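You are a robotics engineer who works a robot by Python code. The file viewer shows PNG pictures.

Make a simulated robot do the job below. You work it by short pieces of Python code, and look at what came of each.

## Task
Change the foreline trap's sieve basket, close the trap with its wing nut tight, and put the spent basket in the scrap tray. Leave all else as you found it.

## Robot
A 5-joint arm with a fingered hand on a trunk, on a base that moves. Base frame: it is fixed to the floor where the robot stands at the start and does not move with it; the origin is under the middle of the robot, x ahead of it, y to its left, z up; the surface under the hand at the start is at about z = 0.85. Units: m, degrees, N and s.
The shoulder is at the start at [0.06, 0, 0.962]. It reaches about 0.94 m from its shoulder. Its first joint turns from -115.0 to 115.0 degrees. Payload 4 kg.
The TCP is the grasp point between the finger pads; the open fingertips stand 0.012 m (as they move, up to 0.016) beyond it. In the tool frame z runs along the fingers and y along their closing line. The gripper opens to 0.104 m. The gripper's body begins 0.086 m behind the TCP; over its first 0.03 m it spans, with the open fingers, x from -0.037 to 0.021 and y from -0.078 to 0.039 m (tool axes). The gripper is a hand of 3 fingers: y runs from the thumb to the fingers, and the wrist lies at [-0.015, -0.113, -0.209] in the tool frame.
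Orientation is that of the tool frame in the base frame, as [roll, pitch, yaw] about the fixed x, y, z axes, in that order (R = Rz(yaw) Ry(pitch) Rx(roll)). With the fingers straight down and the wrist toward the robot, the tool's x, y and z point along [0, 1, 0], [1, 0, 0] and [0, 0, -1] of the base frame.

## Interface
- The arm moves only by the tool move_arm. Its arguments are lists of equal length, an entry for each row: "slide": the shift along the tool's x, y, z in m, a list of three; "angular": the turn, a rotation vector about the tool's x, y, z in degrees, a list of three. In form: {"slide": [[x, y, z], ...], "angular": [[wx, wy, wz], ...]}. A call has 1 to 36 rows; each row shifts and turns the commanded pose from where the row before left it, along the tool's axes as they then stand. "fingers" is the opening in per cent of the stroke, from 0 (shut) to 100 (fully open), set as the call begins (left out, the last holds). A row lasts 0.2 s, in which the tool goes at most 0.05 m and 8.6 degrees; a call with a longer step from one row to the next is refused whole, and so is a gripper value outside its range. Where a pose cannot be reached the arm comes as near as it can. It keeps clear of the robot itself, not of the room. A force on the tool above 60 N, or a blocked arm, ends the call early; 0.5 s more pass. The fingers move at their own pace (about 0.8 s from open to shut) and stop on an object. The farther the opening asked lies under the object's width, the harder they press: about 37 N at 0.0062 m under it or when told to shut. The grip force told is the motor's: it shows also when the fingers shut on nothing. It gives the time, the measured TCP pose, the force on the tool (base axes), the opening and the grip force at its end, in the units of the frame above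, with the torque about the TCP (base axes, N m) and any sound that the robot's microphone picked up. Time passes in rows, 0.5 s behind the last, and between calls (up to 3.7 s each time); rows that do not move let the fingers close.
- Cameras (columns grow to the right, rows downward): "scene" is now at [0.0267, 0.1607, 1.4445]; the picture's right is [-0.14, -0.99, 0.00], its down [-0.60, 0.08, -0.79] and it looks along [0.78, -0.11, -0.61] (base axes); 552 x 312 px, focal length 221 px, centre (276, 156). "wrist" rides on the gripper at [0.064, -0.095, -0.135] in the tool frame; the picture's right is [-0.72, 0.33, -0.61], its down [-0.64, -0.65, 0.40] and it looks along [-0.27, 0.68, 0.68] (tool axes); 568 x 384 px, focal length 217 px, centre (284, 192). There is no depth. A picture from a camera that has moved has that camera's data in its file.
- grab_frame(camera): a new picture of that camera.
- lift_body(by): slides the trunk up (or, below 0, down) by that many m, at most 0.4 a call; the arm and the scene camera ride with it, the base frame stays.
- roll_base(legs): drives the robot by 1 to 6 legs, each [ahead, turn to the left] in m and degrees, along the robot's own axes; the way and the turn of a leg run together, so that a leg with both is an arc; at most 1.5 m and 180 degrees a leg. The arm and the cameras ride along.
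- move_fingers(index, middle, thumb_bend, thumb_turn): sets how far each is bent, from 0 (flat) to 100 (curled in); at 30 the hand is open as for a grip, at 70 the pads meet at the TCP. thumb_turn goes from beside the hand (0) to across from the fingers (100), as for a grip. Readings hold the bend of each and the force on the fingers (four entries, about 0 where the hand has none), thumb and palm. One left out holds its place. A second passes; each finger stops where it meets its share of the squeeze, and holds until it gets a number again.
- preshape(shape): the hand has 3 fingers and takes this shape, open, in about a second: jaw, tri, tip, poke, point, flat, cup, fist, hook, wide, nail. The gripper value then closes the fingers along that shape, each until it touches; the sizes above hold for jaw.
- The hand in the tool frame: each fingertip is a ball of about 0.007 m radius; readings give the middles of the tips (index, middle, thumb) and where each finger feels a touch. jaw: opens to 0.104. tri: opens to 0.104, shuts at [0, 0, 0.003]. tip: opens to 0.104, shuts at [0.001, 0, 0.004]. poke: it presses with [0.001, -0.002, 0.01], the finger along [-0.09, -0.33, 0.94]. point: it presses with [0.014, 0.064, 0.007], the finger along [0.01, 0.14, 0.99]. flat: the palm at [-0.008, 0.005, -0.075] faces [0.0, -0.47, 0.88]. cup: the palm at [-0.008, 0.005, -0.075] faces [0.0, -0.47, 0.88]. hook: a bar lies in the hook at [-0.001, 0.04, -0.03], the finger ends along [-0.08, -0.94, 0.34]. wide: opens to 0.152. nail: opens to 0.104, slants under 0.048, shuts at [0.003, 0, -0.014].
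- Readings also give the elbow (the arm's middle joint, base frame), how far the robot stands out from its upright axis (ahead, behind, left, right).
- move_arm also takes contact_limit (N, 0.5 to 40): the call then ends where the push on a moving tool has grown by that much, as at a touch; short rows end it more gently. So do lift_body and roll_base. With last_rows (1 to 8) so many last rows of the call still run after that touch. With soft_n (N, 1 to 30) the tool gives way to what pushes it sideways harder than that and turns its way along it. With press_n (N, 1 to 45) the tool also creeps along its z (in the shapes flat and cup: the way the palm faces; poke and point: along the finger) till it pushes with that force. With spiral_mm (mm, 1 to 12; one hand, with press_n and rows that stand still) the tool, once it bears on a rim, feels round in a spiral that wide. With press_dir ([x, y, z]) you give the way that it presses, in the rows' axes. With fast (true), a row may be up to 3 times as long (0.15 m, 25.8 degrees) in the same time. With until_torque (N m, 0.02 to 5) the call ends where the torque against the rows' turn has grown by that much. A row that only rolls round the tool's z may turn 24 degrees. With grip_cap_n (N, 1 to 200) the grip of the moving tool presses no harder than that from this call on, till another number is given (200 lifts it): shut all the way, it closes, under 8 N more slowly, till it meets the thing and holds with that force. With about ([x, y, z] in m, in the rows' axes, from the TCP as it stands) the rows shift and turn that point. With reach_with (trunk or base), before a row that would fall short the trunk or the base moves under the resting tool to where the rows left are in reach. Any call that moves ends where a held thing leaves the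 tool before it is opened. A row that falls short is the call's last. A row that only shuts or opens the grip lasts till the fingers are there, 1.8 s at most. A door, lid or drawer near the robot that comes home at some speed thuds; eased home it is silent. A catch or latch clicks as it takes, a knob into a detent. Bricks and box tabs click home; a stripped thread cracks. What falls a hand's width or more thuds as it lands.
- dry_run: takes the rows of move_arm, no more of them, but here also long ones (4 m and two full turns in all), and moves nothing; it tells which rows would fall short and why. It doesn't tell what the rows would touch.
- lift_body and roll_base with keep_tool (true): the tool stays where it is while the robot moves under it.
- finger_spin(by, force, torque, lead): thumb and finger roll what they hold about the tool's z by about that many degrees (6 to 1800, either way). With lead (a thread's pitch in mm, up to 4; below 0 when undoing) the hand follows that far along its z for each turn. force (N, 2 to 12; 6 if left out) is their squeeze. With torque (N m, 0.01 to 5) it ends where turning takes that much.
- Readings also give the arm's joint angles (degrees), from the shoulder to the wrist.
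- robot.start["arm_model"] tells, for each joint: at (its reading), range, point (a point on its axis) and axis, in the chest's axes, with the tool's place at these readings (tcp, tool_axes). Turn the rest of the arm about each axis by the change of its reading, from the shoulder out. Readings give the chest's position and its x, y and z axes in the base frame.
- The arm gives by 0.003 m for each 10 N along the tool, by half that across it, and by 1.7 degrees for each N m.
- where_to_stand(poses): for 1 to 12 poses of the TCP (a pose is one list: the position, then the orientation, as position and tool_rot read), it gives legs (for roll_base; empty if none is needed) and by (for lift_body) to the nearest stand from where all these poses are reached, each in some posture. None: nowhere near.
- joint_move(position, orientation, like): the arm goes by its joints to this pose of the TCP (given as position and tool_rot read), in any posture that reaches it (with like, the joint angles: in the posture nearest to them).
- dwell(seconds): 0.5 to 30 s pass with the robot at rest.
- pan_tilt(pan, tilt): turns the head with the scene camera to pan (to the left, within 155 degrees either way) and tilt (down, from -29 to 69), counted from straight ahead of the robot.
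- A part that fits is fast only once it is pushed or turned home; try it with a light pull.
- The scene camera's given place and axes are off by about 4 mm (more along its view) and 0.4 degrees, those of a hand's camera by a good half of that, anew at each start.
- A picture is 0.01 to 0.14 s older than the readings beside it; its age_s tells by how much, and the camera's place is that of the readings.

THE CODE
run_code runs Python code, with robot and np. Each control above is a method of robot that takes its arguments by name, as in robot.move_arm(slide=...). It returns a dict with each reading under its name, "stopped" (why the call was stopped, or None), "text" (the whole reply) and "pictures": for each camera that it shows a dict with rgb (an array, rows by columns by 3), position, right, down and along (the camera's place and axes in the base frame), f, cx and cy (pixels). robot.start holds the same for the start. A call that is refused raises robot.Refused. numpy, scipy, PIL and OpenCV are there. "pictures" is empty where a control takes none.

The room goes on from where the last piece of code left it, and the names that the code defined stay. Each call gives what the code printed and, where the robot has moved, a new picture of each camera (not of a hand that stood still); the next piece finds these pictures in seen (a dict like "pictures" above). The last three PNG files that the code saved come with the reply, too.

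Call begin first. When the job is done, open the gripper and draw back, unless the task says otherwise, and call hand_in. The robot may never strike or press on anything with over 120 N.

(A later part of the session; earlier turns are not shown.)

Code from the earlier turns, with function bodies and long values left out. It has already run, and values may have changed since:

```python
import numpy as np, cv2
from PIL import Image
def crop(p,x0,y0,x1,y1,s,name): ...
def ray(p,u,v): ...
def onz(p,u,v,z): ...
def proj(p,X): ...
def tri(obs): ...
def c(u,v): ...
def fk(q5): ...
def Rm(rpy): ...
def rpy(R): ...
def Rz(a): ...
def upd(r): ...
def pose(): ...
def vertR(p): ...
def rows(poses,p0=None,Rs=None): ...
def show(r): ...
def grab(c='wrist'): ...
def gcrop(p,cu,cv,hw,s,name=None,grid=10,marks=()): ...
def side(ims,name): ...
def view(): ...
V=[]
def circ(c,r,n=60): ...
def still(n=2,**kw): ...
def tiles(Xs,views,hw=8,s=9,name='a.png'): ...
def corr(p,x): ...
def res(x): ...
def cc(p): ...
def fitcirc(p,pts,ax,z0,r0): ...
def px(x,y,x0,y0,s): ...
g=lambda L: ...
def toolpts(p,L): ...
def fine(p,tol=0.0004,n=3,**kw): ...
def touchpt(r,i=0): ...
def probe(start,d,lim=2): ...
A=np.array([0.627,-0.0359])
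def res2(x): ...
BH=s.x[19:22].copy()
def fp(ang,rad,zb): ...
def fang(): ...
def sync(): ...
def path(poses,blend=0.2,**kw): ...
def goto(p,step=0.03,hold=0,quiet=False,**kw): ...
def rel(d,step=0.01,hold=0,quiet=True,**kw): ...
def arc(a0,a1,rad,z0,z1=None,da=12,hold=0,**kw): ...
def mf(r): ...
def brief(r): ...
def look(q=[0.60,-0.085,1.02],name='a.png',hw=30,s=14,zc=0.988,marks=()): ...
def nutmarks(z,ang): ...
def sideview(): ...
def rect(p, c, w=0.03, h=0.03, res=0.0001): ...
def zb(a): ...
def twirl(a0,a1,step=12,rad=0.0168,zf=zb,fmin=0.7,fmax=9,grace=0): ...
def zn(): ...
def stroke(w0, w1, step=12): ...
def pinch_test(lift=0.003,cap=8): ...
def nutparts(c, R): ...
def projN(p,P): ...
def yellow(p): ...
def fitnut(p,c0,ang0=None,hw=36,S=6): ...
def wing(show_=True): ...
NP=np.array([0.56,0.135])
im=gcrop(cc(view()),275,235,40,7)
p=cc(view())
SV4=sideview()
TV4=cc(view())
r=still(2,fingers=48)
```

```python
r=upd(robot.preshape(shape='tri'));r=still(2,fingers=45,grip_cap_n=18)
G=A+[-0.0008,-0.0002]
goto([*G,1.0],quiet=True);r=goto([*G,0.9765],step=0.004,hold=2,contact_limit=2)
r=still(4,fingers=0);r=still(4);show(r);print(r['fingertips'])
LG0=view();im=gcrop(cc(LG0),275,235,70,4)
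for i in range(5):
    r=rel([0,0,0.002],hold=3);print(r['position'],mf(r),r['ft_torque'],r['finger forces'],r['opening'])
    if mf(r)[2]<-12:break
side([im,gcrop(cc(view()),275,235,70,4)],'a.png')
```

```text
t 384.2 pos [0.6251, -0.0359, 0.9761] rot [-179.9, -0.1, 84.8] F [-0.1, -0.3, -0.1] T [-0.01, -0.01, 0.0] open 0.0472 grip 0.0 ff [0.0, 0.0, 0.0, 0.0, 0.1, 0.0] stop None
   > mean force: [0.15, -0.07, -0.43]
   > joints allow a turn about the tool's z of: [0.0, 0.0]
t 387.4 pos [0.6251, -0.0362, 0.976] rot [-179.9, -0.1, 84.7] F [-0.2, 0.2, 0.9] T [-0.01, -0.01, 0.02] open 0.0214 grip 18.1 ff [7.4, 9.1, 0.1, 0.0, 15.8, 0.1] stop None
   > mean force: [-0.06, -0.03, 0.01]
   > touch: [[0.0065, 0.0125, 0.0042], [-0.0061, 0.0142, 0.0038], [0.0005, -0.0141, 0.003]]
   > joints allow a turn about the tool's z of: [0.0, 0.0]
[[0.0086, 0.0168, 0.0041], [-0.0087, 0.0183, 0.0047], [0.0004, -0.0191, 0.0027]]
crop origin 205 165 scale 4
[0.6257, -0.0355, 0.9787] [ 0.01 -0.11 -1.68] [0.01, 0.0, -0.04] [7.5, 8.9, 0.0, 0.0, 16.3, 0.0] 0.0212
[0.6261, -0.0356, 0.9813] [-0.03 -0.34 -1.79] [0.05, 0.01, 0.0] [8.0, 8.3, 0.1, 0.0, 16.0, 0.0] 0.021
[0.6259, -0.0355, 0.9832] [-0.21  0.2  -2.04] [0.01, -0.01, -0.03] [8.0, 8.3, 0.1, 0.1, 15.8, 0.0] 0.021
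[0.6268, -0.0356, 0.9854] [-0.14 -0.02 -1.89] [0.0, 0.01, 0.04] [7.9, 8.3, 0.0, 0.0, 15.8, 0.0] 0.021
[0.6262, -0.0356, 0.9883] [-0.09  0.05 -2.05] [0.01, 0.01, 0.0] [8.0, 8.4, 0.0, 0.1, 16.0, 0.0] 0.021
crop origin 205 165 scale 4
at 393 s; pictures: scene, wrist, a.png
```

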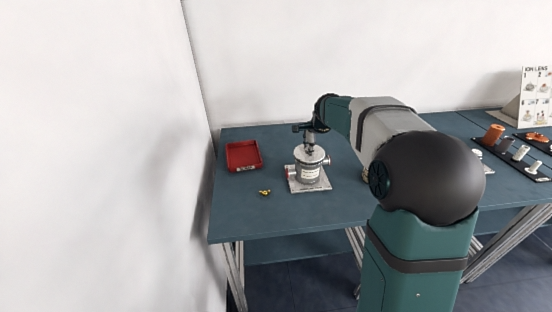

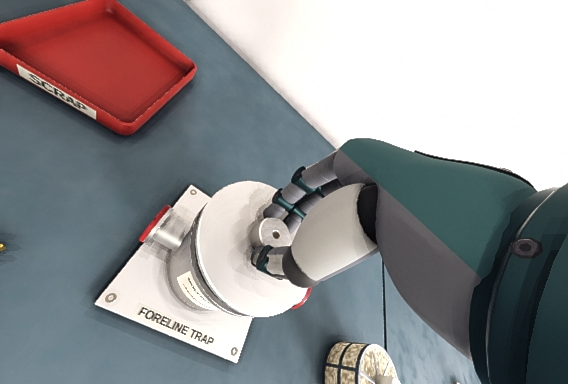

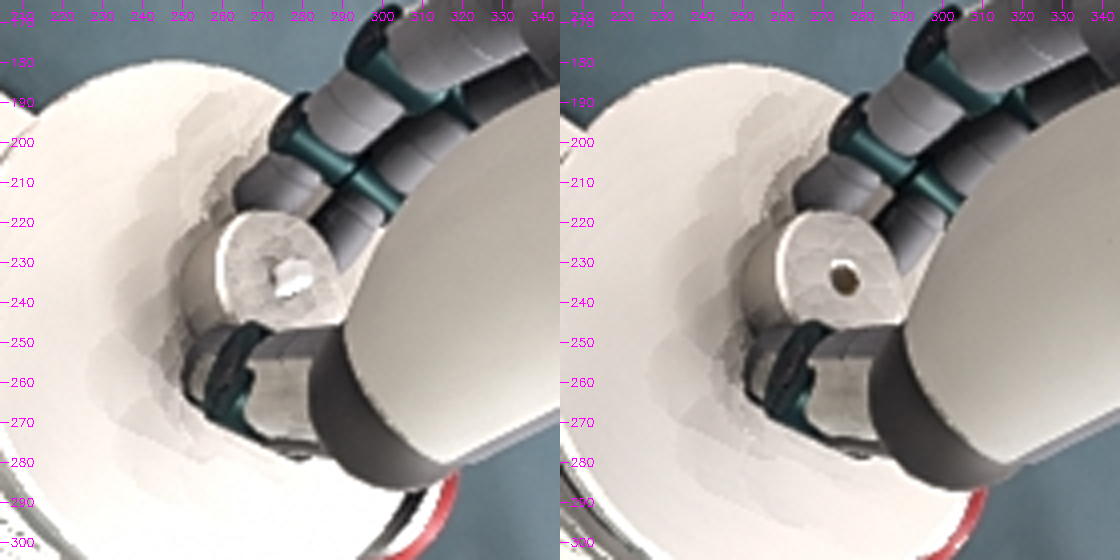

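```python
for i in range(3):
    r=rel([0,0,0.012],step=0.004,hold=2);print(r['position'],mf(r),r['opening'])
r=rel([0,0,0.025],hold=2);LG1=view()
LP=np.array([0.78,-0.22])
goto([*LP,1.05],step=0.02,hold=1,quiet=True);LG2=view()
r=goto([*LP,0.895],step=0.02,hold=1)
Image.fromarray(np.hstack([LG1['rgb'],LG2['rgb']])).save('a.png')
```

```text
[0.6258, -0.0351, 1.0] [-0.08 -0.01 -2.46] 0.0207
[0.6251, -0.0343, 1.0115] [ 0.09 -0.09 -2.08] 0.0207
[0.6253, -0.0364, 1.0229] [-0.5   0.19 -1.97] 0.0207
t 403.5 pos [0.7781, -0.2143, 0.8942] rot [-179.9, -0.1, 72.2] F [0.0, -0.1, -2.9] T [0.01, -0.02, 0.06] open 0.0215 grip 17.7 ff [8.9, 9.5, 0.1, 0.0, 15.9, 0.1] stop None
   > touch: [[0.0068, 0.0125, 0.0033], [-0.0059, 0.0138, 0.0043], [-0.0008, -0.0147, 0.0027]]
   > joints allow a turn about the tool's z of: [0.0, 0.0]
at 403 s; pictures: scene, wrist, a.png
```

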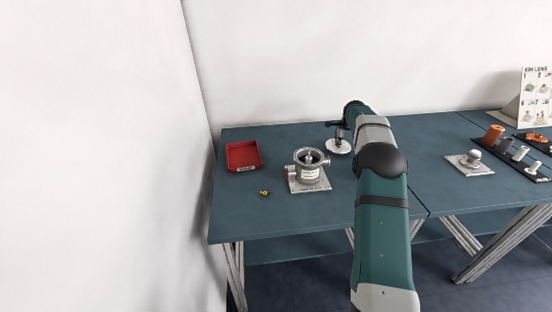

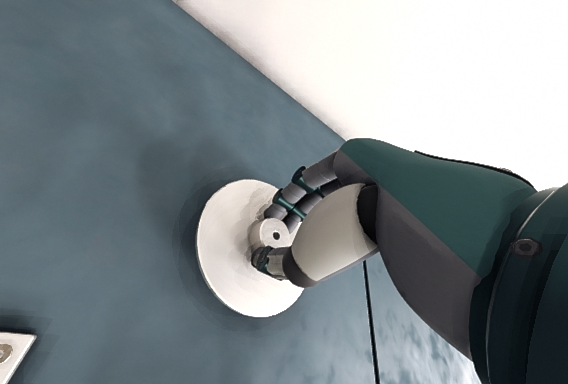

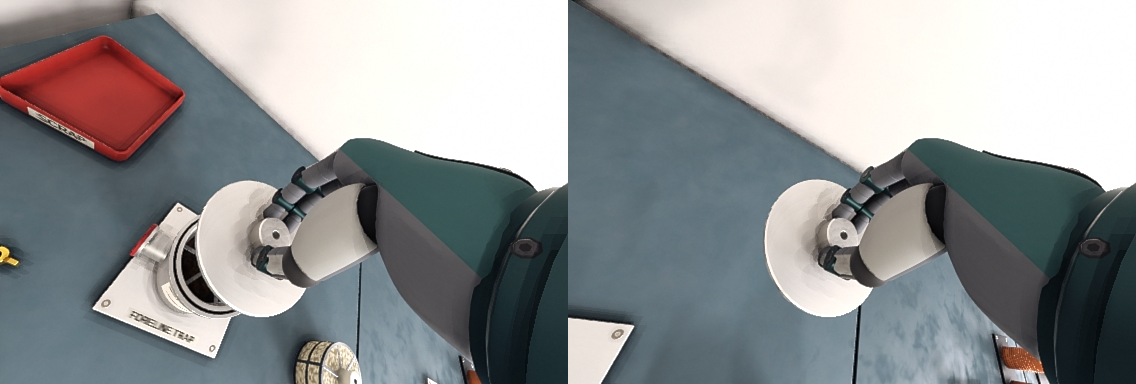

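```python
r=still(2);sync()
r=rel([0,0,-0.035],step=0.0015,contact_limit=2.5,quiet=False)
r=still(3);show(r);LPOSE=pose();LG3=view()
r=still(2,fingers=32);r=still(2,fingers=45)
rel([0,0,0.04],step=0.01)
goto([0.78,-0.215,1.04],quiet=True)
goto([0.68,-0.08,1.05],hold=2,quiet=True);T1=cc(view())
goto([0.62,-0.09,1.04],hold=2,quiet=True);T2=cc(view())
side([gcrop(T1,*proj(T1,[*A,0.95]),75,4),gcrop(T2,*proj(T2,[*A,0.95]),75,4)],'a.png')
SV5=sideview();Image.fromarray(rect(SV5,[*A,0.955],w=0.06,h=0.045)).save('b.png')
```

```text
t 408.2 pos [0.7755, -0.2163, 0.8707] rot [-179.9, -0.1, 72.2] F [0.6, -0.3, -0.8] T [0.04, 0.01, 0.04] open 0.0215 grip 18.2 ff [7.9, 9.3, 0.0, 0.1, 15.3, 0.0] stop stopped in row 19: the force on the tool changed by as much as was asked; the commanded pose now lies on the row's line, as far along as the tool got
   > touch: [[0.0062, 0.013, 0.0035], [-0.007, 0.0137, 0.0045], [0.0002, -0.0146, 0.0035]]
   > joints allow a turn about the tool's z of: [0.0, 0.0]
   > stopped in row 19: the force on the tool changed by as much as was asked; the commanded pose now lies on the row's line, as far along as the tool got
t 408.8 pos [0.7756, -0.2163, 0.8708] rot [-179.9, -0.1, 72.2] F [0.8, -0.7, -1.5] T [-0.01, 0.0, 0.01] open 0.0215 grip 17.8 ff [7.9, 9.2, 0.1, 0.0, 15.3, 0.0] stop None
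   > mean force: [-0.01, -0.36, -2.08]
   > touch: [[0.0063, 0.0121, 0.0033], [-0.0066, 0.0128, 0.0043], [-0.0005, -0.0151, 0.0029]]
   > joints allow a turn about the tool's z of: [0.0, 0.0]
crop origin 78 223 scale 4
crop origin 105 155 scale 4
at 423 s; pictures: scene, wrist, a.png, b.png
```

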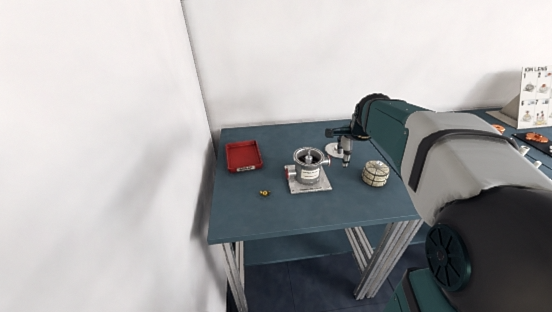

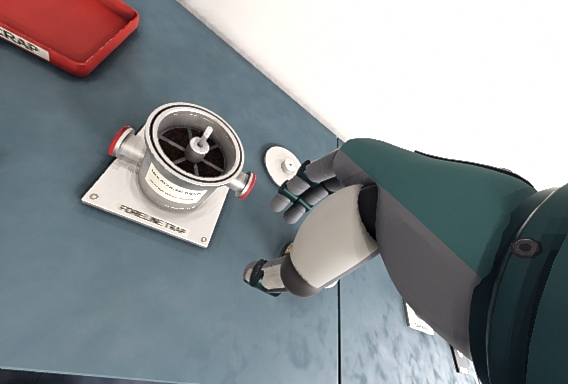

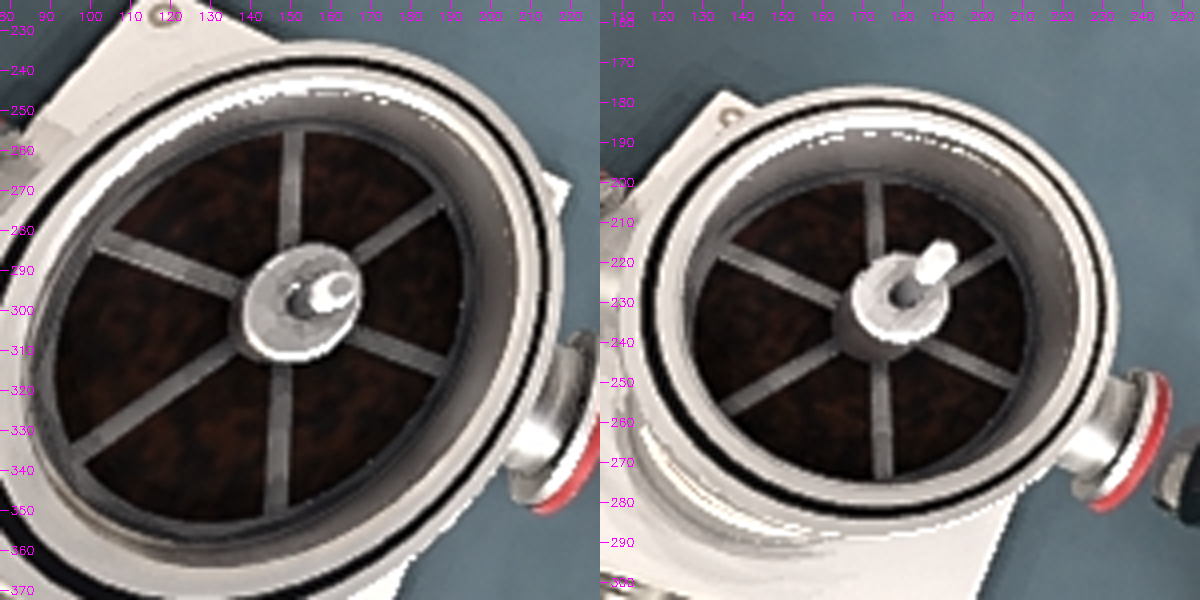

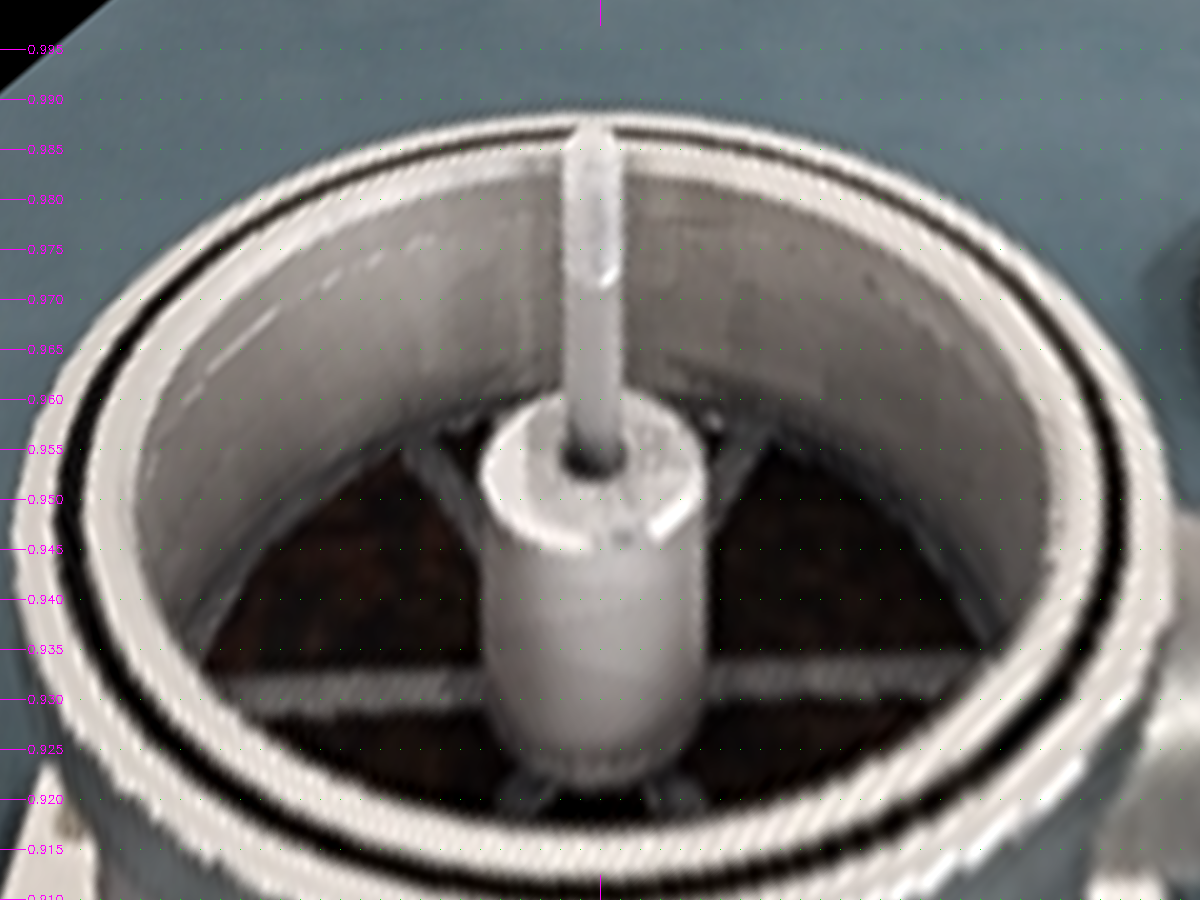

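```python
r=still(2,fingers=33,grip_cap_n=18)
G=A+[-0.0004,-0.0002]
goto([*G,1.03],quiet=True,hold=1);goto([*G,1.005],quiet=True,hold=2);print(pose()[0])
r=goto([*G,0.9475],step=0.004,hold=2,contact_limit=2)
im0=gcrop(cc(view()),275,235,70,4)
if not r['stopped']:
    r=still(4,fingers=0);r=still(4);show(r);print(r['fingertips'])
    BG0=view();im=gcrop(cc(BG0),275,235,70,4)
    for i in range(4):
        r=rel([0,0,0.003],hold=3);print(r['position'],mf(r),r['ft_torque'],r['finger forces'],r['opening'])
        if mf(r)[2]<-10:break
    side([im0,im,gcrop(cc(view()),275,235,70,4)],'a.png')
```

```text
[ 0.6267 -0.0366  1.0041]
t 429.5 pos [0.6273, -0.0363, 0.9573] rot [-179.9, -0.1, 84.8] F [0.3, 0.4, -0.2] T [0.0, -0.02, 0.0] open 0.0358 grip 0.2 ff [0.0, 0.7, 0.0, 0.2, 0.0, 0.0] stop stopped in row 15: the force on the tool changed by as much as was asked; the commanded pose now lies on the row's line, as far along as the tool got
   > touch: [-, [-0.0103, 0.0445, -0.0016], -]
   > joints allow a turn about the tool's z of: [0.0, 0.0]
   > stopped in row 15: the force on the tool changed by as much as was asked; the commanded pose now lies on the row's line, as far along as the tool got
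crop origin 205 165 scale 4
at 429 s; pictures: scene, wrist
```

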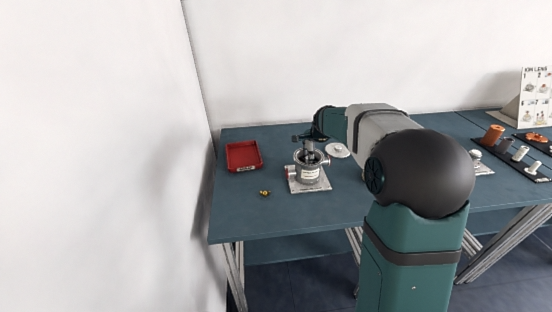

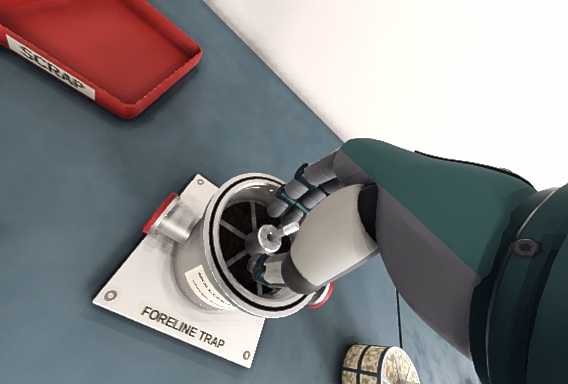

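```python
G=A+[-0.0012,-0.0002]
goto([*G,0.964],quiet=True)
r=still(2,fingers=24);print(r['fingertips'],r['opening'])
r=goto([*G,0.9495],step=0.002,hold=2,contact_limit=2);print(r['fingertips'])
gcrop(cc(view()),275,235,60,8,'a.png')
```

```text
[[0.0083, 0.0188, 0.0038], [-0.0087, 0.0191, 0.0047], [0.0001, -0.0199, 0.0029]] 0.0227
t 433.4 pos [0.6254, -0.0355, 0.9488] rot [-179.9, -0.2, 84.8] F [-0.1, 0.1, 0.5] T [-0.03, 0.0, 0.02] open 0.0234 grip 0.1 ff [0.0, 0.0, 0.1, 0.1, 0.0, 0.1] stop None
   > mean force: [-0.13, -0.04, -0.21]
   > joints allow a turn about the tool's z of: [0.0, 0.0]
[[0.0083, 0.0188, 0.0038], [-0.0086, 0.0202, 0.0044], [0.0001, -0.0199, 0.0029]]
crop origin 215 175 scale 8
at 433 s; pictures: scene, wrist, a.png
```

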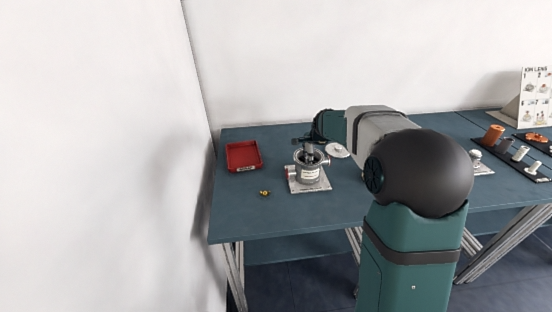

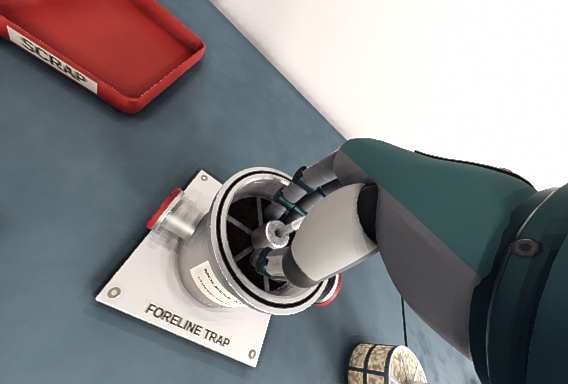

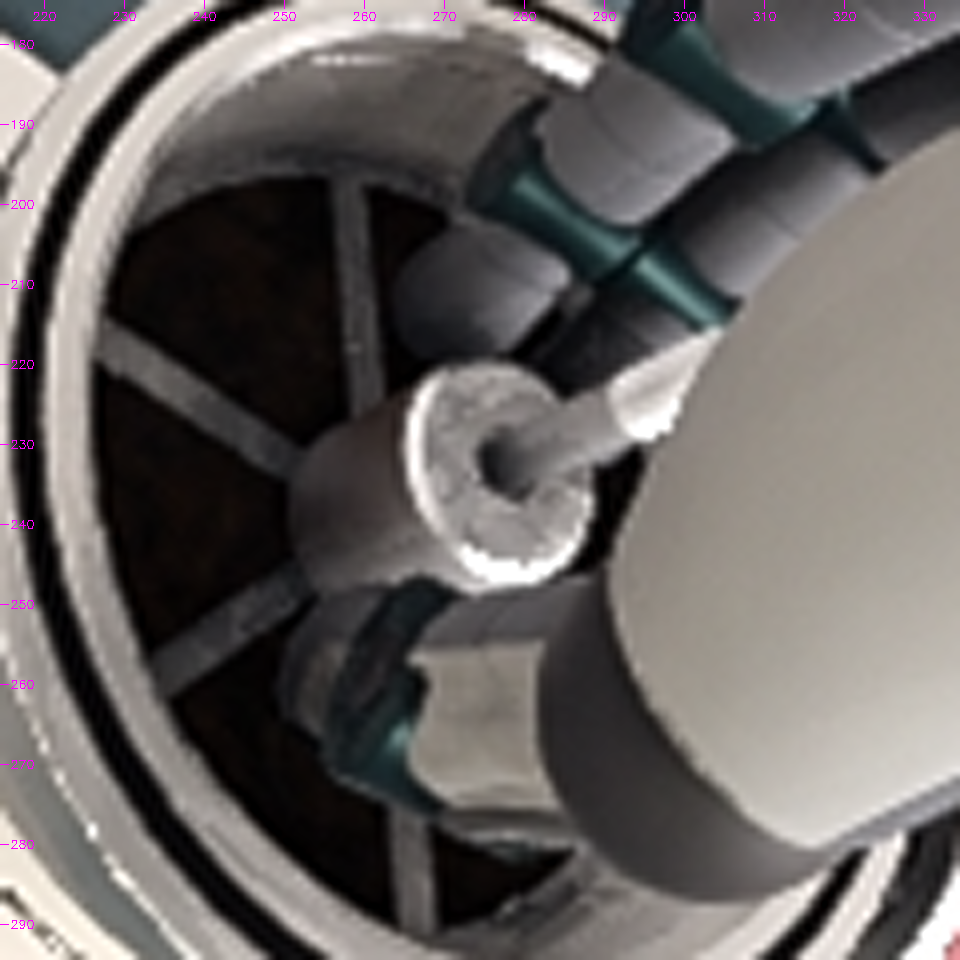

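```python
r=still(4,fingers=0,grip_cap_n=16);r=still(4);show(r);print(r['fingertips'])
BG0=view();im=gcrop(cc(BG0),275,235,70,4)
for i in range(4):
    r=rel([0,0,0.004],step=0.002,hold=3);print(r['position'],mf(r),r['ft_torque'],r['finger forces'],r['opening'])
    if mf(r)[2]<-10:break
side([im,gcrop(cc(view()),275,235,70,4)],'a.png')
```

```text
t 435.9 pos [0.6253, -0.0357, 0.9486] rot [-179.9, -0.1, 84.8] F [-0.3, 0.8, -0.2] T [-0.03, -0.01, -0.02] open 0.0138 grip 15.9 ff [8.7, 7.8, 0.0, 0.0, 14.4, 0.1] stop None
   > mean force: [-0.29, 0.05, -0.08]
   > touch: [[0.0062, 0.0103, 0.0041], [-0.0048, 0.0109, 0.0039], [-0.0013, -0.01, 0.0032]]
   > joints allow a turn about the tool's z of: [0.0, 0.0]
[[0.0085, 0.0146, 0.004], [-0.0088, 0.0135, 0.0039], [0.0002, -0.0139, 0.0031]]
crop origin 205 165 scale 4
[0.6248, -0.0352, 0.9524] [ 0.23 -0.03 -3.59] [0.0, 0.02, -0.01] [8.0, 6.7, 0.1, 0.0, 13.1, 0.0] 0.0139
[0.625, -0.0361, 0.9572] [-0.23 -0.04 -3.22] [0.01, 0.0, -0.04] [8.6, 6.7, 0.0, 0.0, 13.5, 0.0] 0.0138
[0.6249, -0.0352, 0.9589] [-0.11  0.   -3.67] [-0.02, 0.01, 0.0] [8.2, 8.0, 0.0, 0.0, 14.1, 0.1] 0.0137
[0.6268, -0.0352, 0.9637] [-0.62  0.39 -4.05] [-0.02, 0.0, 0.04] [8.2, 7.4, 0.0, 0.0, 14.3, 0.0] 0.0137
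crop origin 205 165 scale 4
at 441 s; pictures: scene, wrist, a.png
```

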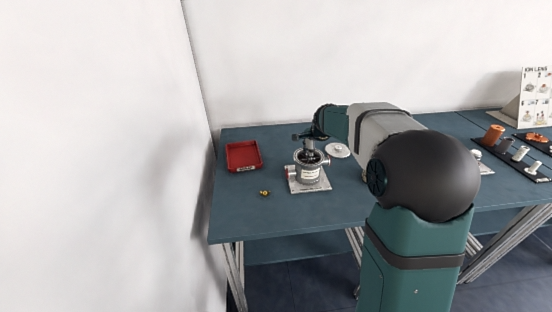

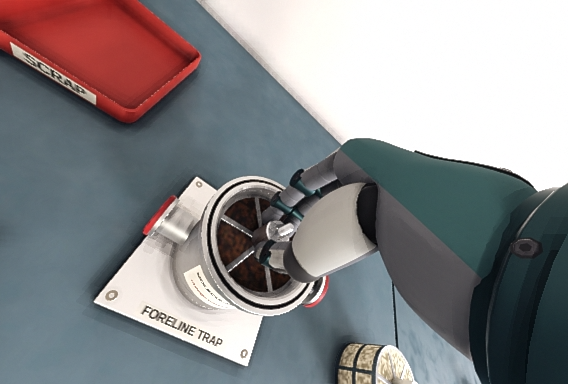

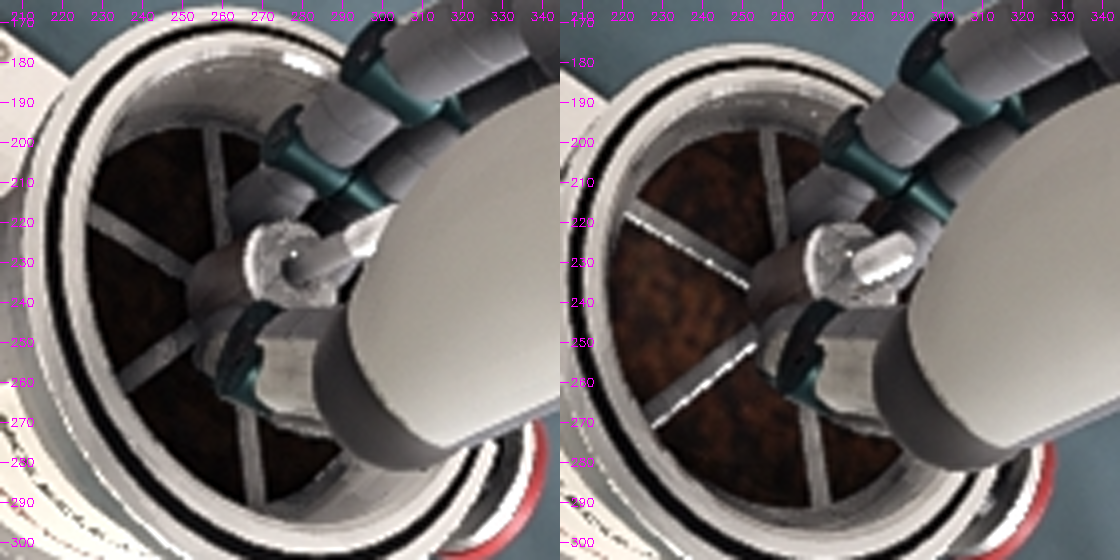

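```python
G=np.array([0.6255,-0.0357]);BV=[]
r=still(1,grip_cap_n=20)
for zt in np.arange(0.978,1.10,0.015):
    r=goto([*G,zt],step=0.004,hold=2,quiet=True);print(r['position'],r['tool_rot'],mf(r),r['finger forces'],r['opening'],r['stopped']);BV.append(view())
    if mf(r)[2]<-8 or r['stopped']:break
side([gcrop(cc(p),255,255,70,3) for p in (BV[0],BV[len(BV)//2],BV[-1])],'a.png')
```

```text
[0.6257, -0.0346, 0.9768] [179.7, 0.0, 84.9] [-0.23 -0.15 -3.42] [10.3, 9.6, 0.0, 0.1, 16.9, 0.0] 0.0132 None
[0.6257, -0.0349, 0.9914] [179.7, 0.0, 84.9] [-0.15 -0.14 -3.45] [10.4, 9.4, 0.1, 0.0, 16.9, 0.0] 0.0132 None
[0.6265, -0.0358, 1.0064] [179.7, 0.0, 84.9] [ 0.46 -0.22 -3.73] [10.4, 9.4, 0.0, 0.1, 17.0, 0.1] 0.0132 None
[0.6251, -0.0357, 1.0213] [179.7, 0.0, 84.9] [ 0.01 -0.37 -3.9 ] [10.3, 9.5, 0.0, 0.1, 17.1, 0.0] 0.0133 None
[0.6254, -0.0354, 1.036] [179.7, 0.0, 84.9] [ 0.18 -0.1  -3.23] [10.3, 9.5, 0.1, 0.0, 17.2, 0.0] 0.0135 None
[0.625, -0.0344, 1.0515] [179.7, 0.0, 84.9] [-0.01 -0.31 -3.62] [10.3, 9.6, 0.0, 0.0, 17.2, 0.0] 0.0135 None
[0.6258, -0.0349, 1.0684] [179.7, 0.0, 84.9] [-0.1   0.15 -3.77] [10.1, 9.5, 0.0, 0.1, 17.2, 0.0] 0.0135 None
[0.6268, -0.035, 1.0818] [179.7, 0.0, 84.9] [ 0.43 -0.36 -4.  ] [10.0, 9.9, 0.1, 0.0, 17.5, 0.0] 0.0134 None
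[0.6249, -0.0356, 1.0974] [179.7, 0.0, 84.9] [-0.18 -0.42 -3.35] [10.1, 10.0, 0.0, 0.0, 17.5, 0.0] 0.0134 None
crop origin 185 185 scale 3
crop origin 185 185 scale 3
crop origin 185 185 scale 3
at 453 s; pictures: scene, wrist, a.png
```

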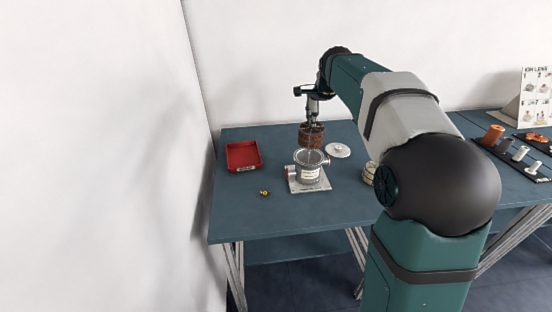

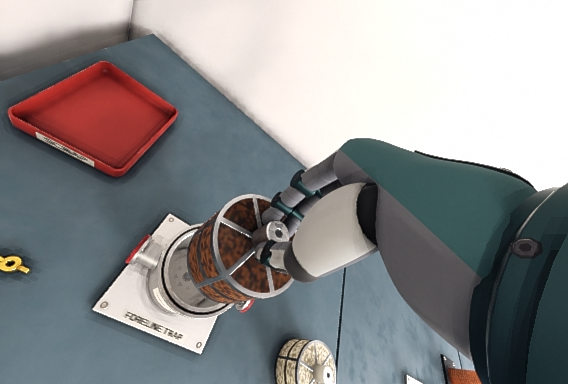

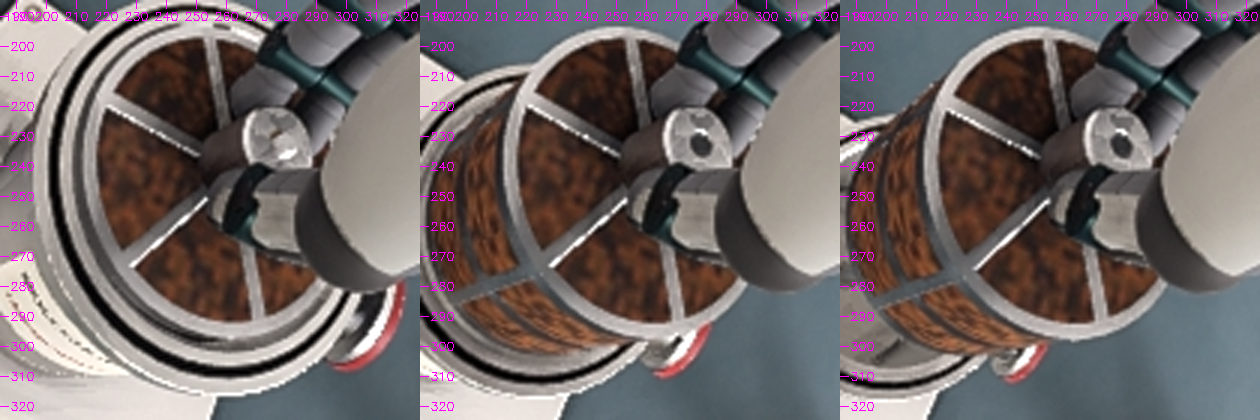

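```python
p=cc(BV[-1]);q=cc(V[3])
cs=[tri([(p,*a),(q,*b)]) for a,b in [((105,61),(217,80)),((178,111),(266,125)),((119,170),(227,166)),((8,112),(160,115))]]
for c_ in cs: print(c_)
TC=np.mean([onz(p,*a,0.876) for a in [(105,61),(178,111),(119,170),(8,112)]],0);print(TC,[onz(p,*a,0.876) for a in [(105,61),(178,111),(119,170),(8,112)]])
r=goto([TC[0]-0.002,TC[1],1.10],step=0.015,hold=2)
r=goto([TC[0]-0.002,TC[1],1.0],step=0.015,hold=2)
```

```text
(array([0.8834, 0.2888, 0.8613]), [array([0.1606, 0.3958]), array([-0.0442, -0.2977])])
(array([0.8857, 0.1467, 0.8736]), [array([0.0812, 0.2804]), array([-0.0207, -0.2277])])
(array([0.7151, 0.1345, 0.8714]), [array([-0.2803, -0.6015]), array([0.0902, 0.5381])])
(array([0.7045, 0.2696, 0.8619]), [array([1.2636, 2.0974]), array([-0.3249, -1.6661])])
[0.7915 0.2054 0.876 ] [array([0.8703, 0.2794, 0.876 ]), array([0.8838, 0.1464, 0.876 ]), array([0.7123, 0.1324, 0.876 ]), array([0.6996, 0.2635, 0.876 ])]
t 457.5 pos [0.7651, 0.1696, 1.0948] rot [-179.9, 0.1, 102.3] F [0.6, -0.1, -3.6] T [-0.01, 0.05, -0.01] open 0.0135 grip 20.3 ff [10.1, 9.4, 0.0, 0.0, 17.0, 0.0] stop None
   > touch: [[0.007, 0.0098, 0.0044], [-0.0067, 0.0099, 0.0045], [-0.0004, -0.0092, 0.0035]]
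   > out of reach, approached as far as the arm can: row 18 (row 18: the arm is stretched; short by 0.013 m and 1.0 degrees)
   > joints allow a turn about the tool's z of: [0.0, 0.0]
t 460.2 pos [0.7636, 0.1704, 0.9955] rot [-179.9, 0.1, 102.4] F [-0.3, -0.1, -4.0] T [0.0, 0.03, -0.01] open 0.0135 grip 19.6 ff [10.1, 9.5, 0.1, 0.0, 16.9, 0.0] stop None
   > mean force: [0.02, 0.19, -3.6]
   > touch: [[0.007, 0.0105, 0.0042], [-0.0056, 0.0102, 0.0057], [0.0007, -0.0084, 0.0031]]
   > joints allow a turn about the tool's z of: [0.0, 0.0]
at 460 s; pictures: scene, wrist
```

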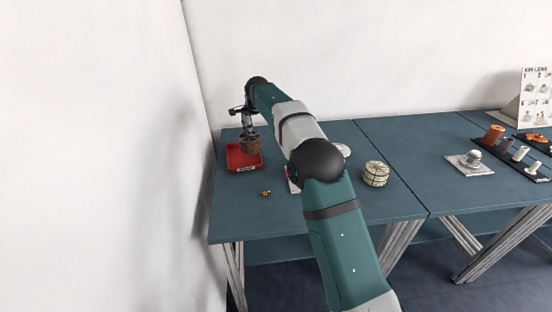

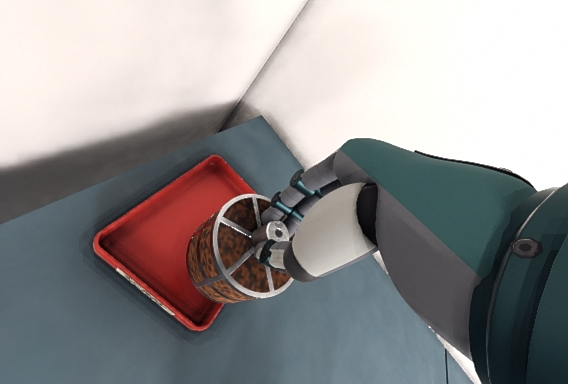

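```python
sync();p=cc(view())
cs=[onz(p,*a,0.872) for a in [(216,154),(93,241),(201,331)]];print(cs,(cs[0]+cs[2])/2)
TC=(cs[0]+cs[2])/2
r=goto([TC[0]-0.004,TC[1]-0.002,0.975],step=0.01,hold=2)
if 'out of reach' not in r['text']:
    r=goto([TC[0]-0.004,TC[1]-0.002,0.95],step=0.006,hold=2,contact_limit=4)
```

```text
[array([0.8758, 0.2822, 0.872 ]), array([0.6998, 0.2645, 0.872 ]), array([0.7111, 0.1309, 0.872 ])] [0.7935 0.2066 0.872 ]
t 461.7 pos [0.7894, 0.2043, 0.9752] rot [179.9, 0.0, 104.3] F [0.1, -0.3, -3.2] T [-0.01, 0.0, 0.04] open 0.0133 grip 20.0 ff [10.4, 10.3, 0.0, 0.0, 17.3, 0.0] stop None
   > mean force: [0.5, 0.04, -3.09]
   > touch: [[0.0075, 0.0088, 0.0039], [-0.0059, 0.0101, 0.0047], [0.0002, -0.0088, 0.0036]]
   > joints allow a turn about the tool's z of: [0.0, 0.0]
t 463.3 pos [0.7902, 0.2018, 0.9493] rot [179.9, 0.0, 104.2] F [-0.3, 0.2, -3.3] T [0.01, -0.01, 0.0] open 0.0135 grip 19.8 ff [11.1, 9.7, 0.0, 0.1, 18.0, 0.1] stop None
   > mean force: [0.14, 0.37, -3.6]
   > touch: [[0.007, 0.0095, 0.005], [-0.0068, 0.0096, 0.0048], [-0.0002, -0.0086, 0.0028]]
   > joints allow a turn about the tool's z of: [0.0, 0.0]
at 463 s; pictures: scene, wrist
```

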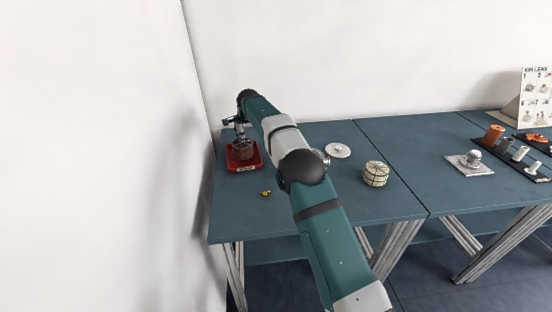

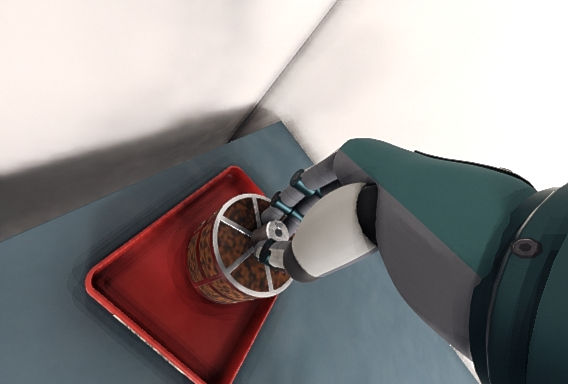

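```python
r=rel([0,0,-0.024],step=0.0015,contact_limit=3.5,quiet=False)
r=still(3);print(r['position'],mf(r))
for i in range(3):
    if mf(r)[2]>-1.0:break
    r=rel([0,0,-0.0007],hold=3);print(r['position'],mf(r))
r=still(2,fingers=22);r=still(2,fingers=38)
rel([0,0,0.04],step=0.01)
goto([0.76,0.17,1.01],hold=1,quiet=True);TR=view()
goto([0.70,0.05,1.05],quiet=True)
goto([0.70,-0.085,1.07],hold=2,quiet=True);T3=cc(view())
side([gcrop(cc(TR),*proj(TR,[*TC[:2],0.89]),100,3),gcrop(T3,*proj(T3,[*A,0.93]),75,4)],'a.png')
```

```text
t 466.9 pos [0.79, 0.2034, 0.933] rot [179.8, 0.0, 104.3] F [-0.2, -1.2, -1.3] T [0.02, -0.01, -0.04] open 0.0127 grip 20.7 ff [9.5, 9.9, 0.1, 0.1, 17.3, 0.1] stop stopped in row 16: the force on the tool changed by as much as was asked; the commanded pose now lies on the row's line, as far along as the tool got
   > touch: [[0.0068, 0.0104, 0.0043], [-0.0056, 0.0095, 0.006], [0.0001, -0.0087, 0.0033]]
   > joints allow a turn about the tool's z of: [0.0, 0.0]
   > stopped in row 16: the force on the tool changed by as much as was asked; the commanded pose now lies on the row's line, as far along as the tool got
[0.7888, 0.2016, 0.9327] [-0.45  0.06 -1.79]
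[0.7888, 0.2017, 0.9324] [-0.61  0.27 -1.04]
[0.7889, 0.2019, 0.9323] [-0.21  0.41 -0.73]
crop origin 116 122 scale 3
crop origin 49 247 scale 4
at 478 s; pictures: scene, wrist, a.png
```

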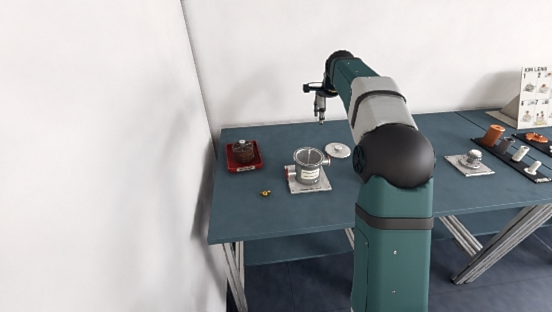

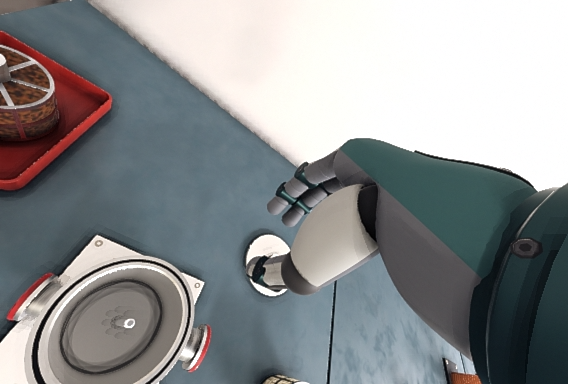

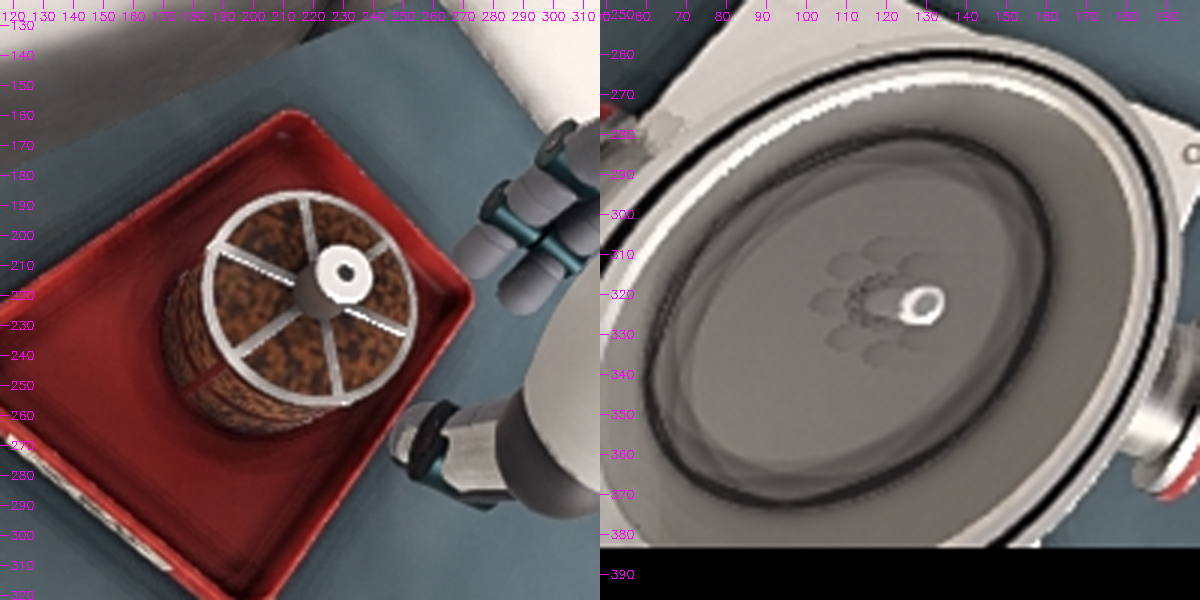

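```python
goto([0.60,-0.22,1.05],quiet=True)
r=still(1,fingers=33)
G=BH[:2]-vertR(BH)[:2,1]*0.0012
goto([*G,0.99],quiet=True,hold=2);sync()
r=goto([*G,0.955],step=0.01,hold=2);p=cc(view())
gcrop(p,265,245,50,10,'a.png',marks=[circ(BH,0.011),circ([*BH[:2],BH[2]-0.022],0.042,120),BH])
```

```text
t 483.4 pos [0.5791, -0.2822, 0.9557] rot [-179.9, -0.1, 59.8] F [0.4, 0.1, -0.9] T [0.01, 0.02, -0.02] open 0.035 grip 0.0 ff [0.0, 0.1, 0.0, 0.1, 0.1, 0.0] stop None
   > mean force: [0.02, -0.06, -0.03]
   > joints allow a turn about the tool's z of: [0.0, 0.0]
crop origin 215 195 scale 10
at 483 s; pictures: scene, wrist, a.png
```

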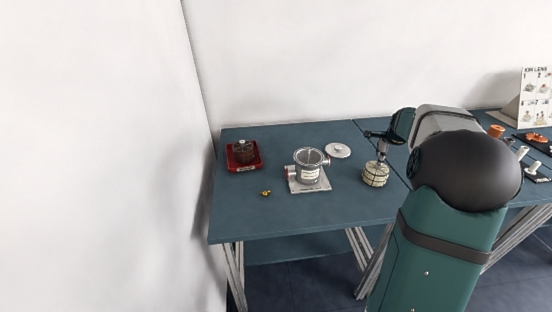

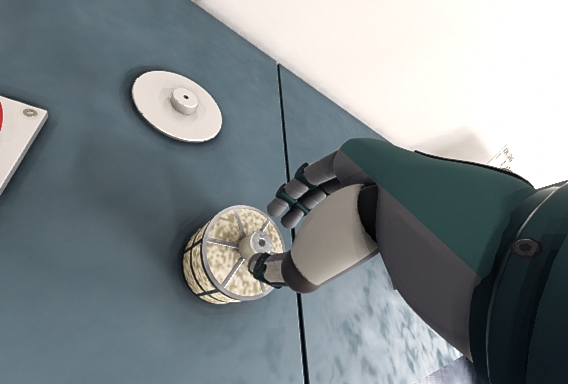

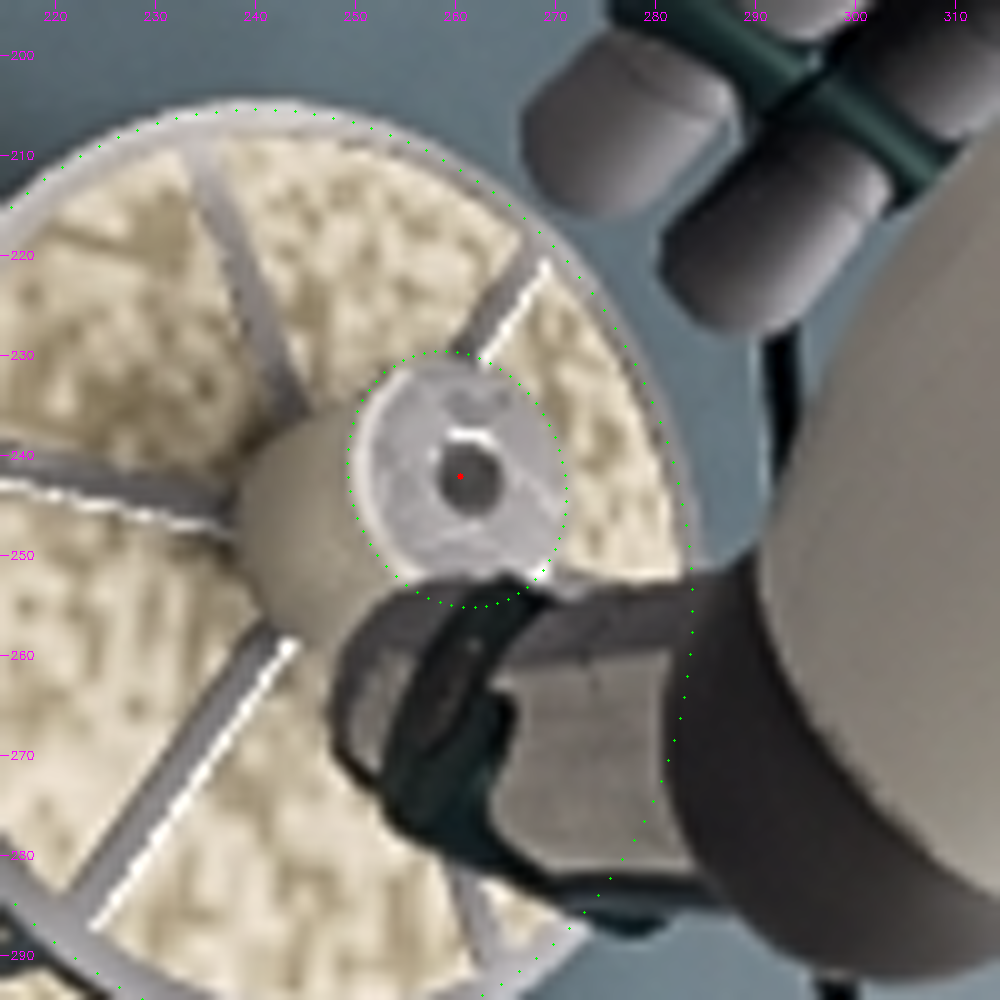

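```python
Hc=onz(p,261.4,242.2,BH[2]);print(Hc)
G=Hc[:2]-vertR(BH)[:2,1]*0.0012
sync()
r=goto([*G,0.9305],step=0.004,hold=2,contact_limit=2)
r=still(1,fingers=26,grip_cap_n=16)
r=still(4,fingers=0);r=still(4);show(r);print(r['fingertips'])
FG0=view()
r=still(1,grip_cap_n=20)
for i in range(2):
    r=rel([0,0,0.006],step=0.002,hold=3);print(r['position'],mf(r),r['ft_torque'],r['finger forces'],r['opening'])
r=rel([0,0,0.04],hold=2);FG1=view()
side([gcrop(cc(q),250,250,66,3) for q in (BV[4],FG0,FG1)],'a.png')
```

```text
[ 0.5801 -0.2861  0.9348]
t 485.4 pos [0.5803, -0.2842, 0.9314] rot [-179.9, 0.0, 59.8] F [0.6, 0.6, -0.6] T [-0.01, -0.02, 0.0] open 0.035 grip 0.0 ff [0.1, 0.1, 0.0, 0.1, 0.0, 0.1] stop None
   > mean force: [0.12, 0.01, 0.28]
   > joints allow a turn about the tool's z of: [0.0, 0.0]
t 489.1 pos [0.5801, -0.2868, 0.9305] rot [-179.9, 0.0, 59.8] F [0.6, -0.2, 0.6] T [0.0, -0.02, 0.02] open 0.0138 grip 16.2 ff [8.0, 7.0, 0.0, 0.0, 14.2, 0.0] stop None
   > mean force: [0.17, -0.09, 0.18]
   > touch: [[0.0057, 0.0113, 0.0043], [-0.007, 0.0109, 0.0036], [-0.0001, -0.009, 0.0031]]
   > joints allow a turn about the tool's z of: [0.0, 0.0]
[[0.0086, 0.014, 0.0041], [-0.0091, 0.015, 0.0041], [0.0008, -0.0139, 0.0029]]
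[0.5793, -0.2852, 0.9362] [ 0.05  0.07 -3.28] [0.01, 0.0, 0.01] [10.0, 7.7, 0.1, 0.0, 17.4, 0.1] 0.0131
[0.5812, -0.2856, 0.9422] [ 0.11  0.13 -3.23] [-0.01, -0.02, 0.02] [10.7, 8.3, 0.1, 0.0, 17.4, 0.0] 0.0132
crop origin 184 184 scale 3
crop origin 184 184 scale 3
crop origin 184 184 scale 3
at 494 s; pictures: scene, wrist, a.png
```

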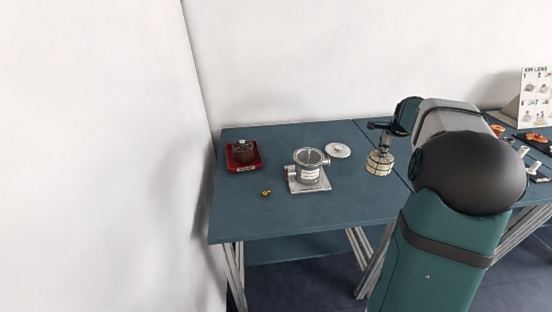

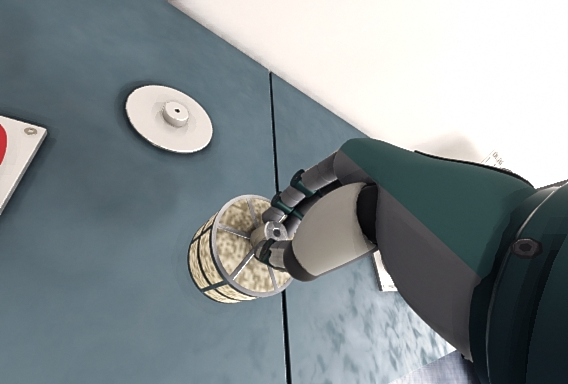

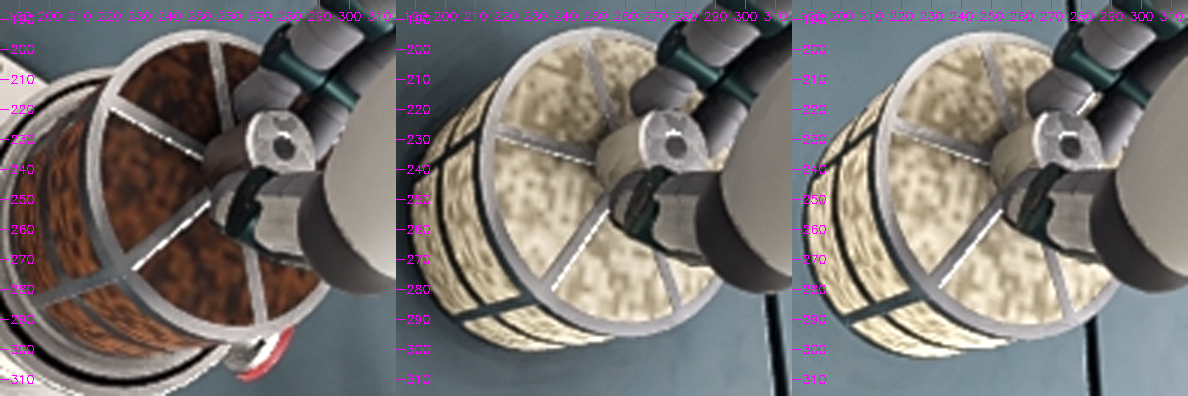

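```python
goto([0.585,-0.28,1.10],step=0.02,quiet=True)
G=np.array([0.6255,-0.0354])
goto([*G,1.10],step=0.015,hold=2,quiet=True);r=still(1);sync()
r=goto([*G,1.0818],step=0.004,hold=2);FV=view();FS=grab('scene')
side([gcrop(cc(q),220,265,90,3) for q in (BV[7],FV)],'a.png')
print(BV[7]['tcp'][0],FV['tcp'][0])
Image.fromarray(rect(FS,[*A,1.0],w=0.09,h=0.1,res=0.00025)).save('b.png')
```

```text
t 501.7 pos [0.6257, -0.0366, 1.0808] rot [-180.0, 0.0, 84.8] F [-0.2, 0.6, -3.7] T [-0.01, -0.01, 0.02] open 0.013 grip 19.7 ff [10.6, 7.6, 0.1, 0.1, 17.5, 0.0] stop None
   > mean force: [-0.2, 0.2, -3.62]
   > touch: [[0.0072, 0.0104, 0.0037], [-0.007, 0.0103, 0.003], [0.0007, -0.0091, 0.0033]]
   > joints allow a turn about the tool's z of: [0.0, 0.0]
crop origin 130 175 scale 3
crop origin 130 175 scale 3
[ 0.6268 -0.035   1.0818] [ 0.6257 -0.0366  1.0808]
at 502 s; pictures: scene, wrist, a.png, b.png
```

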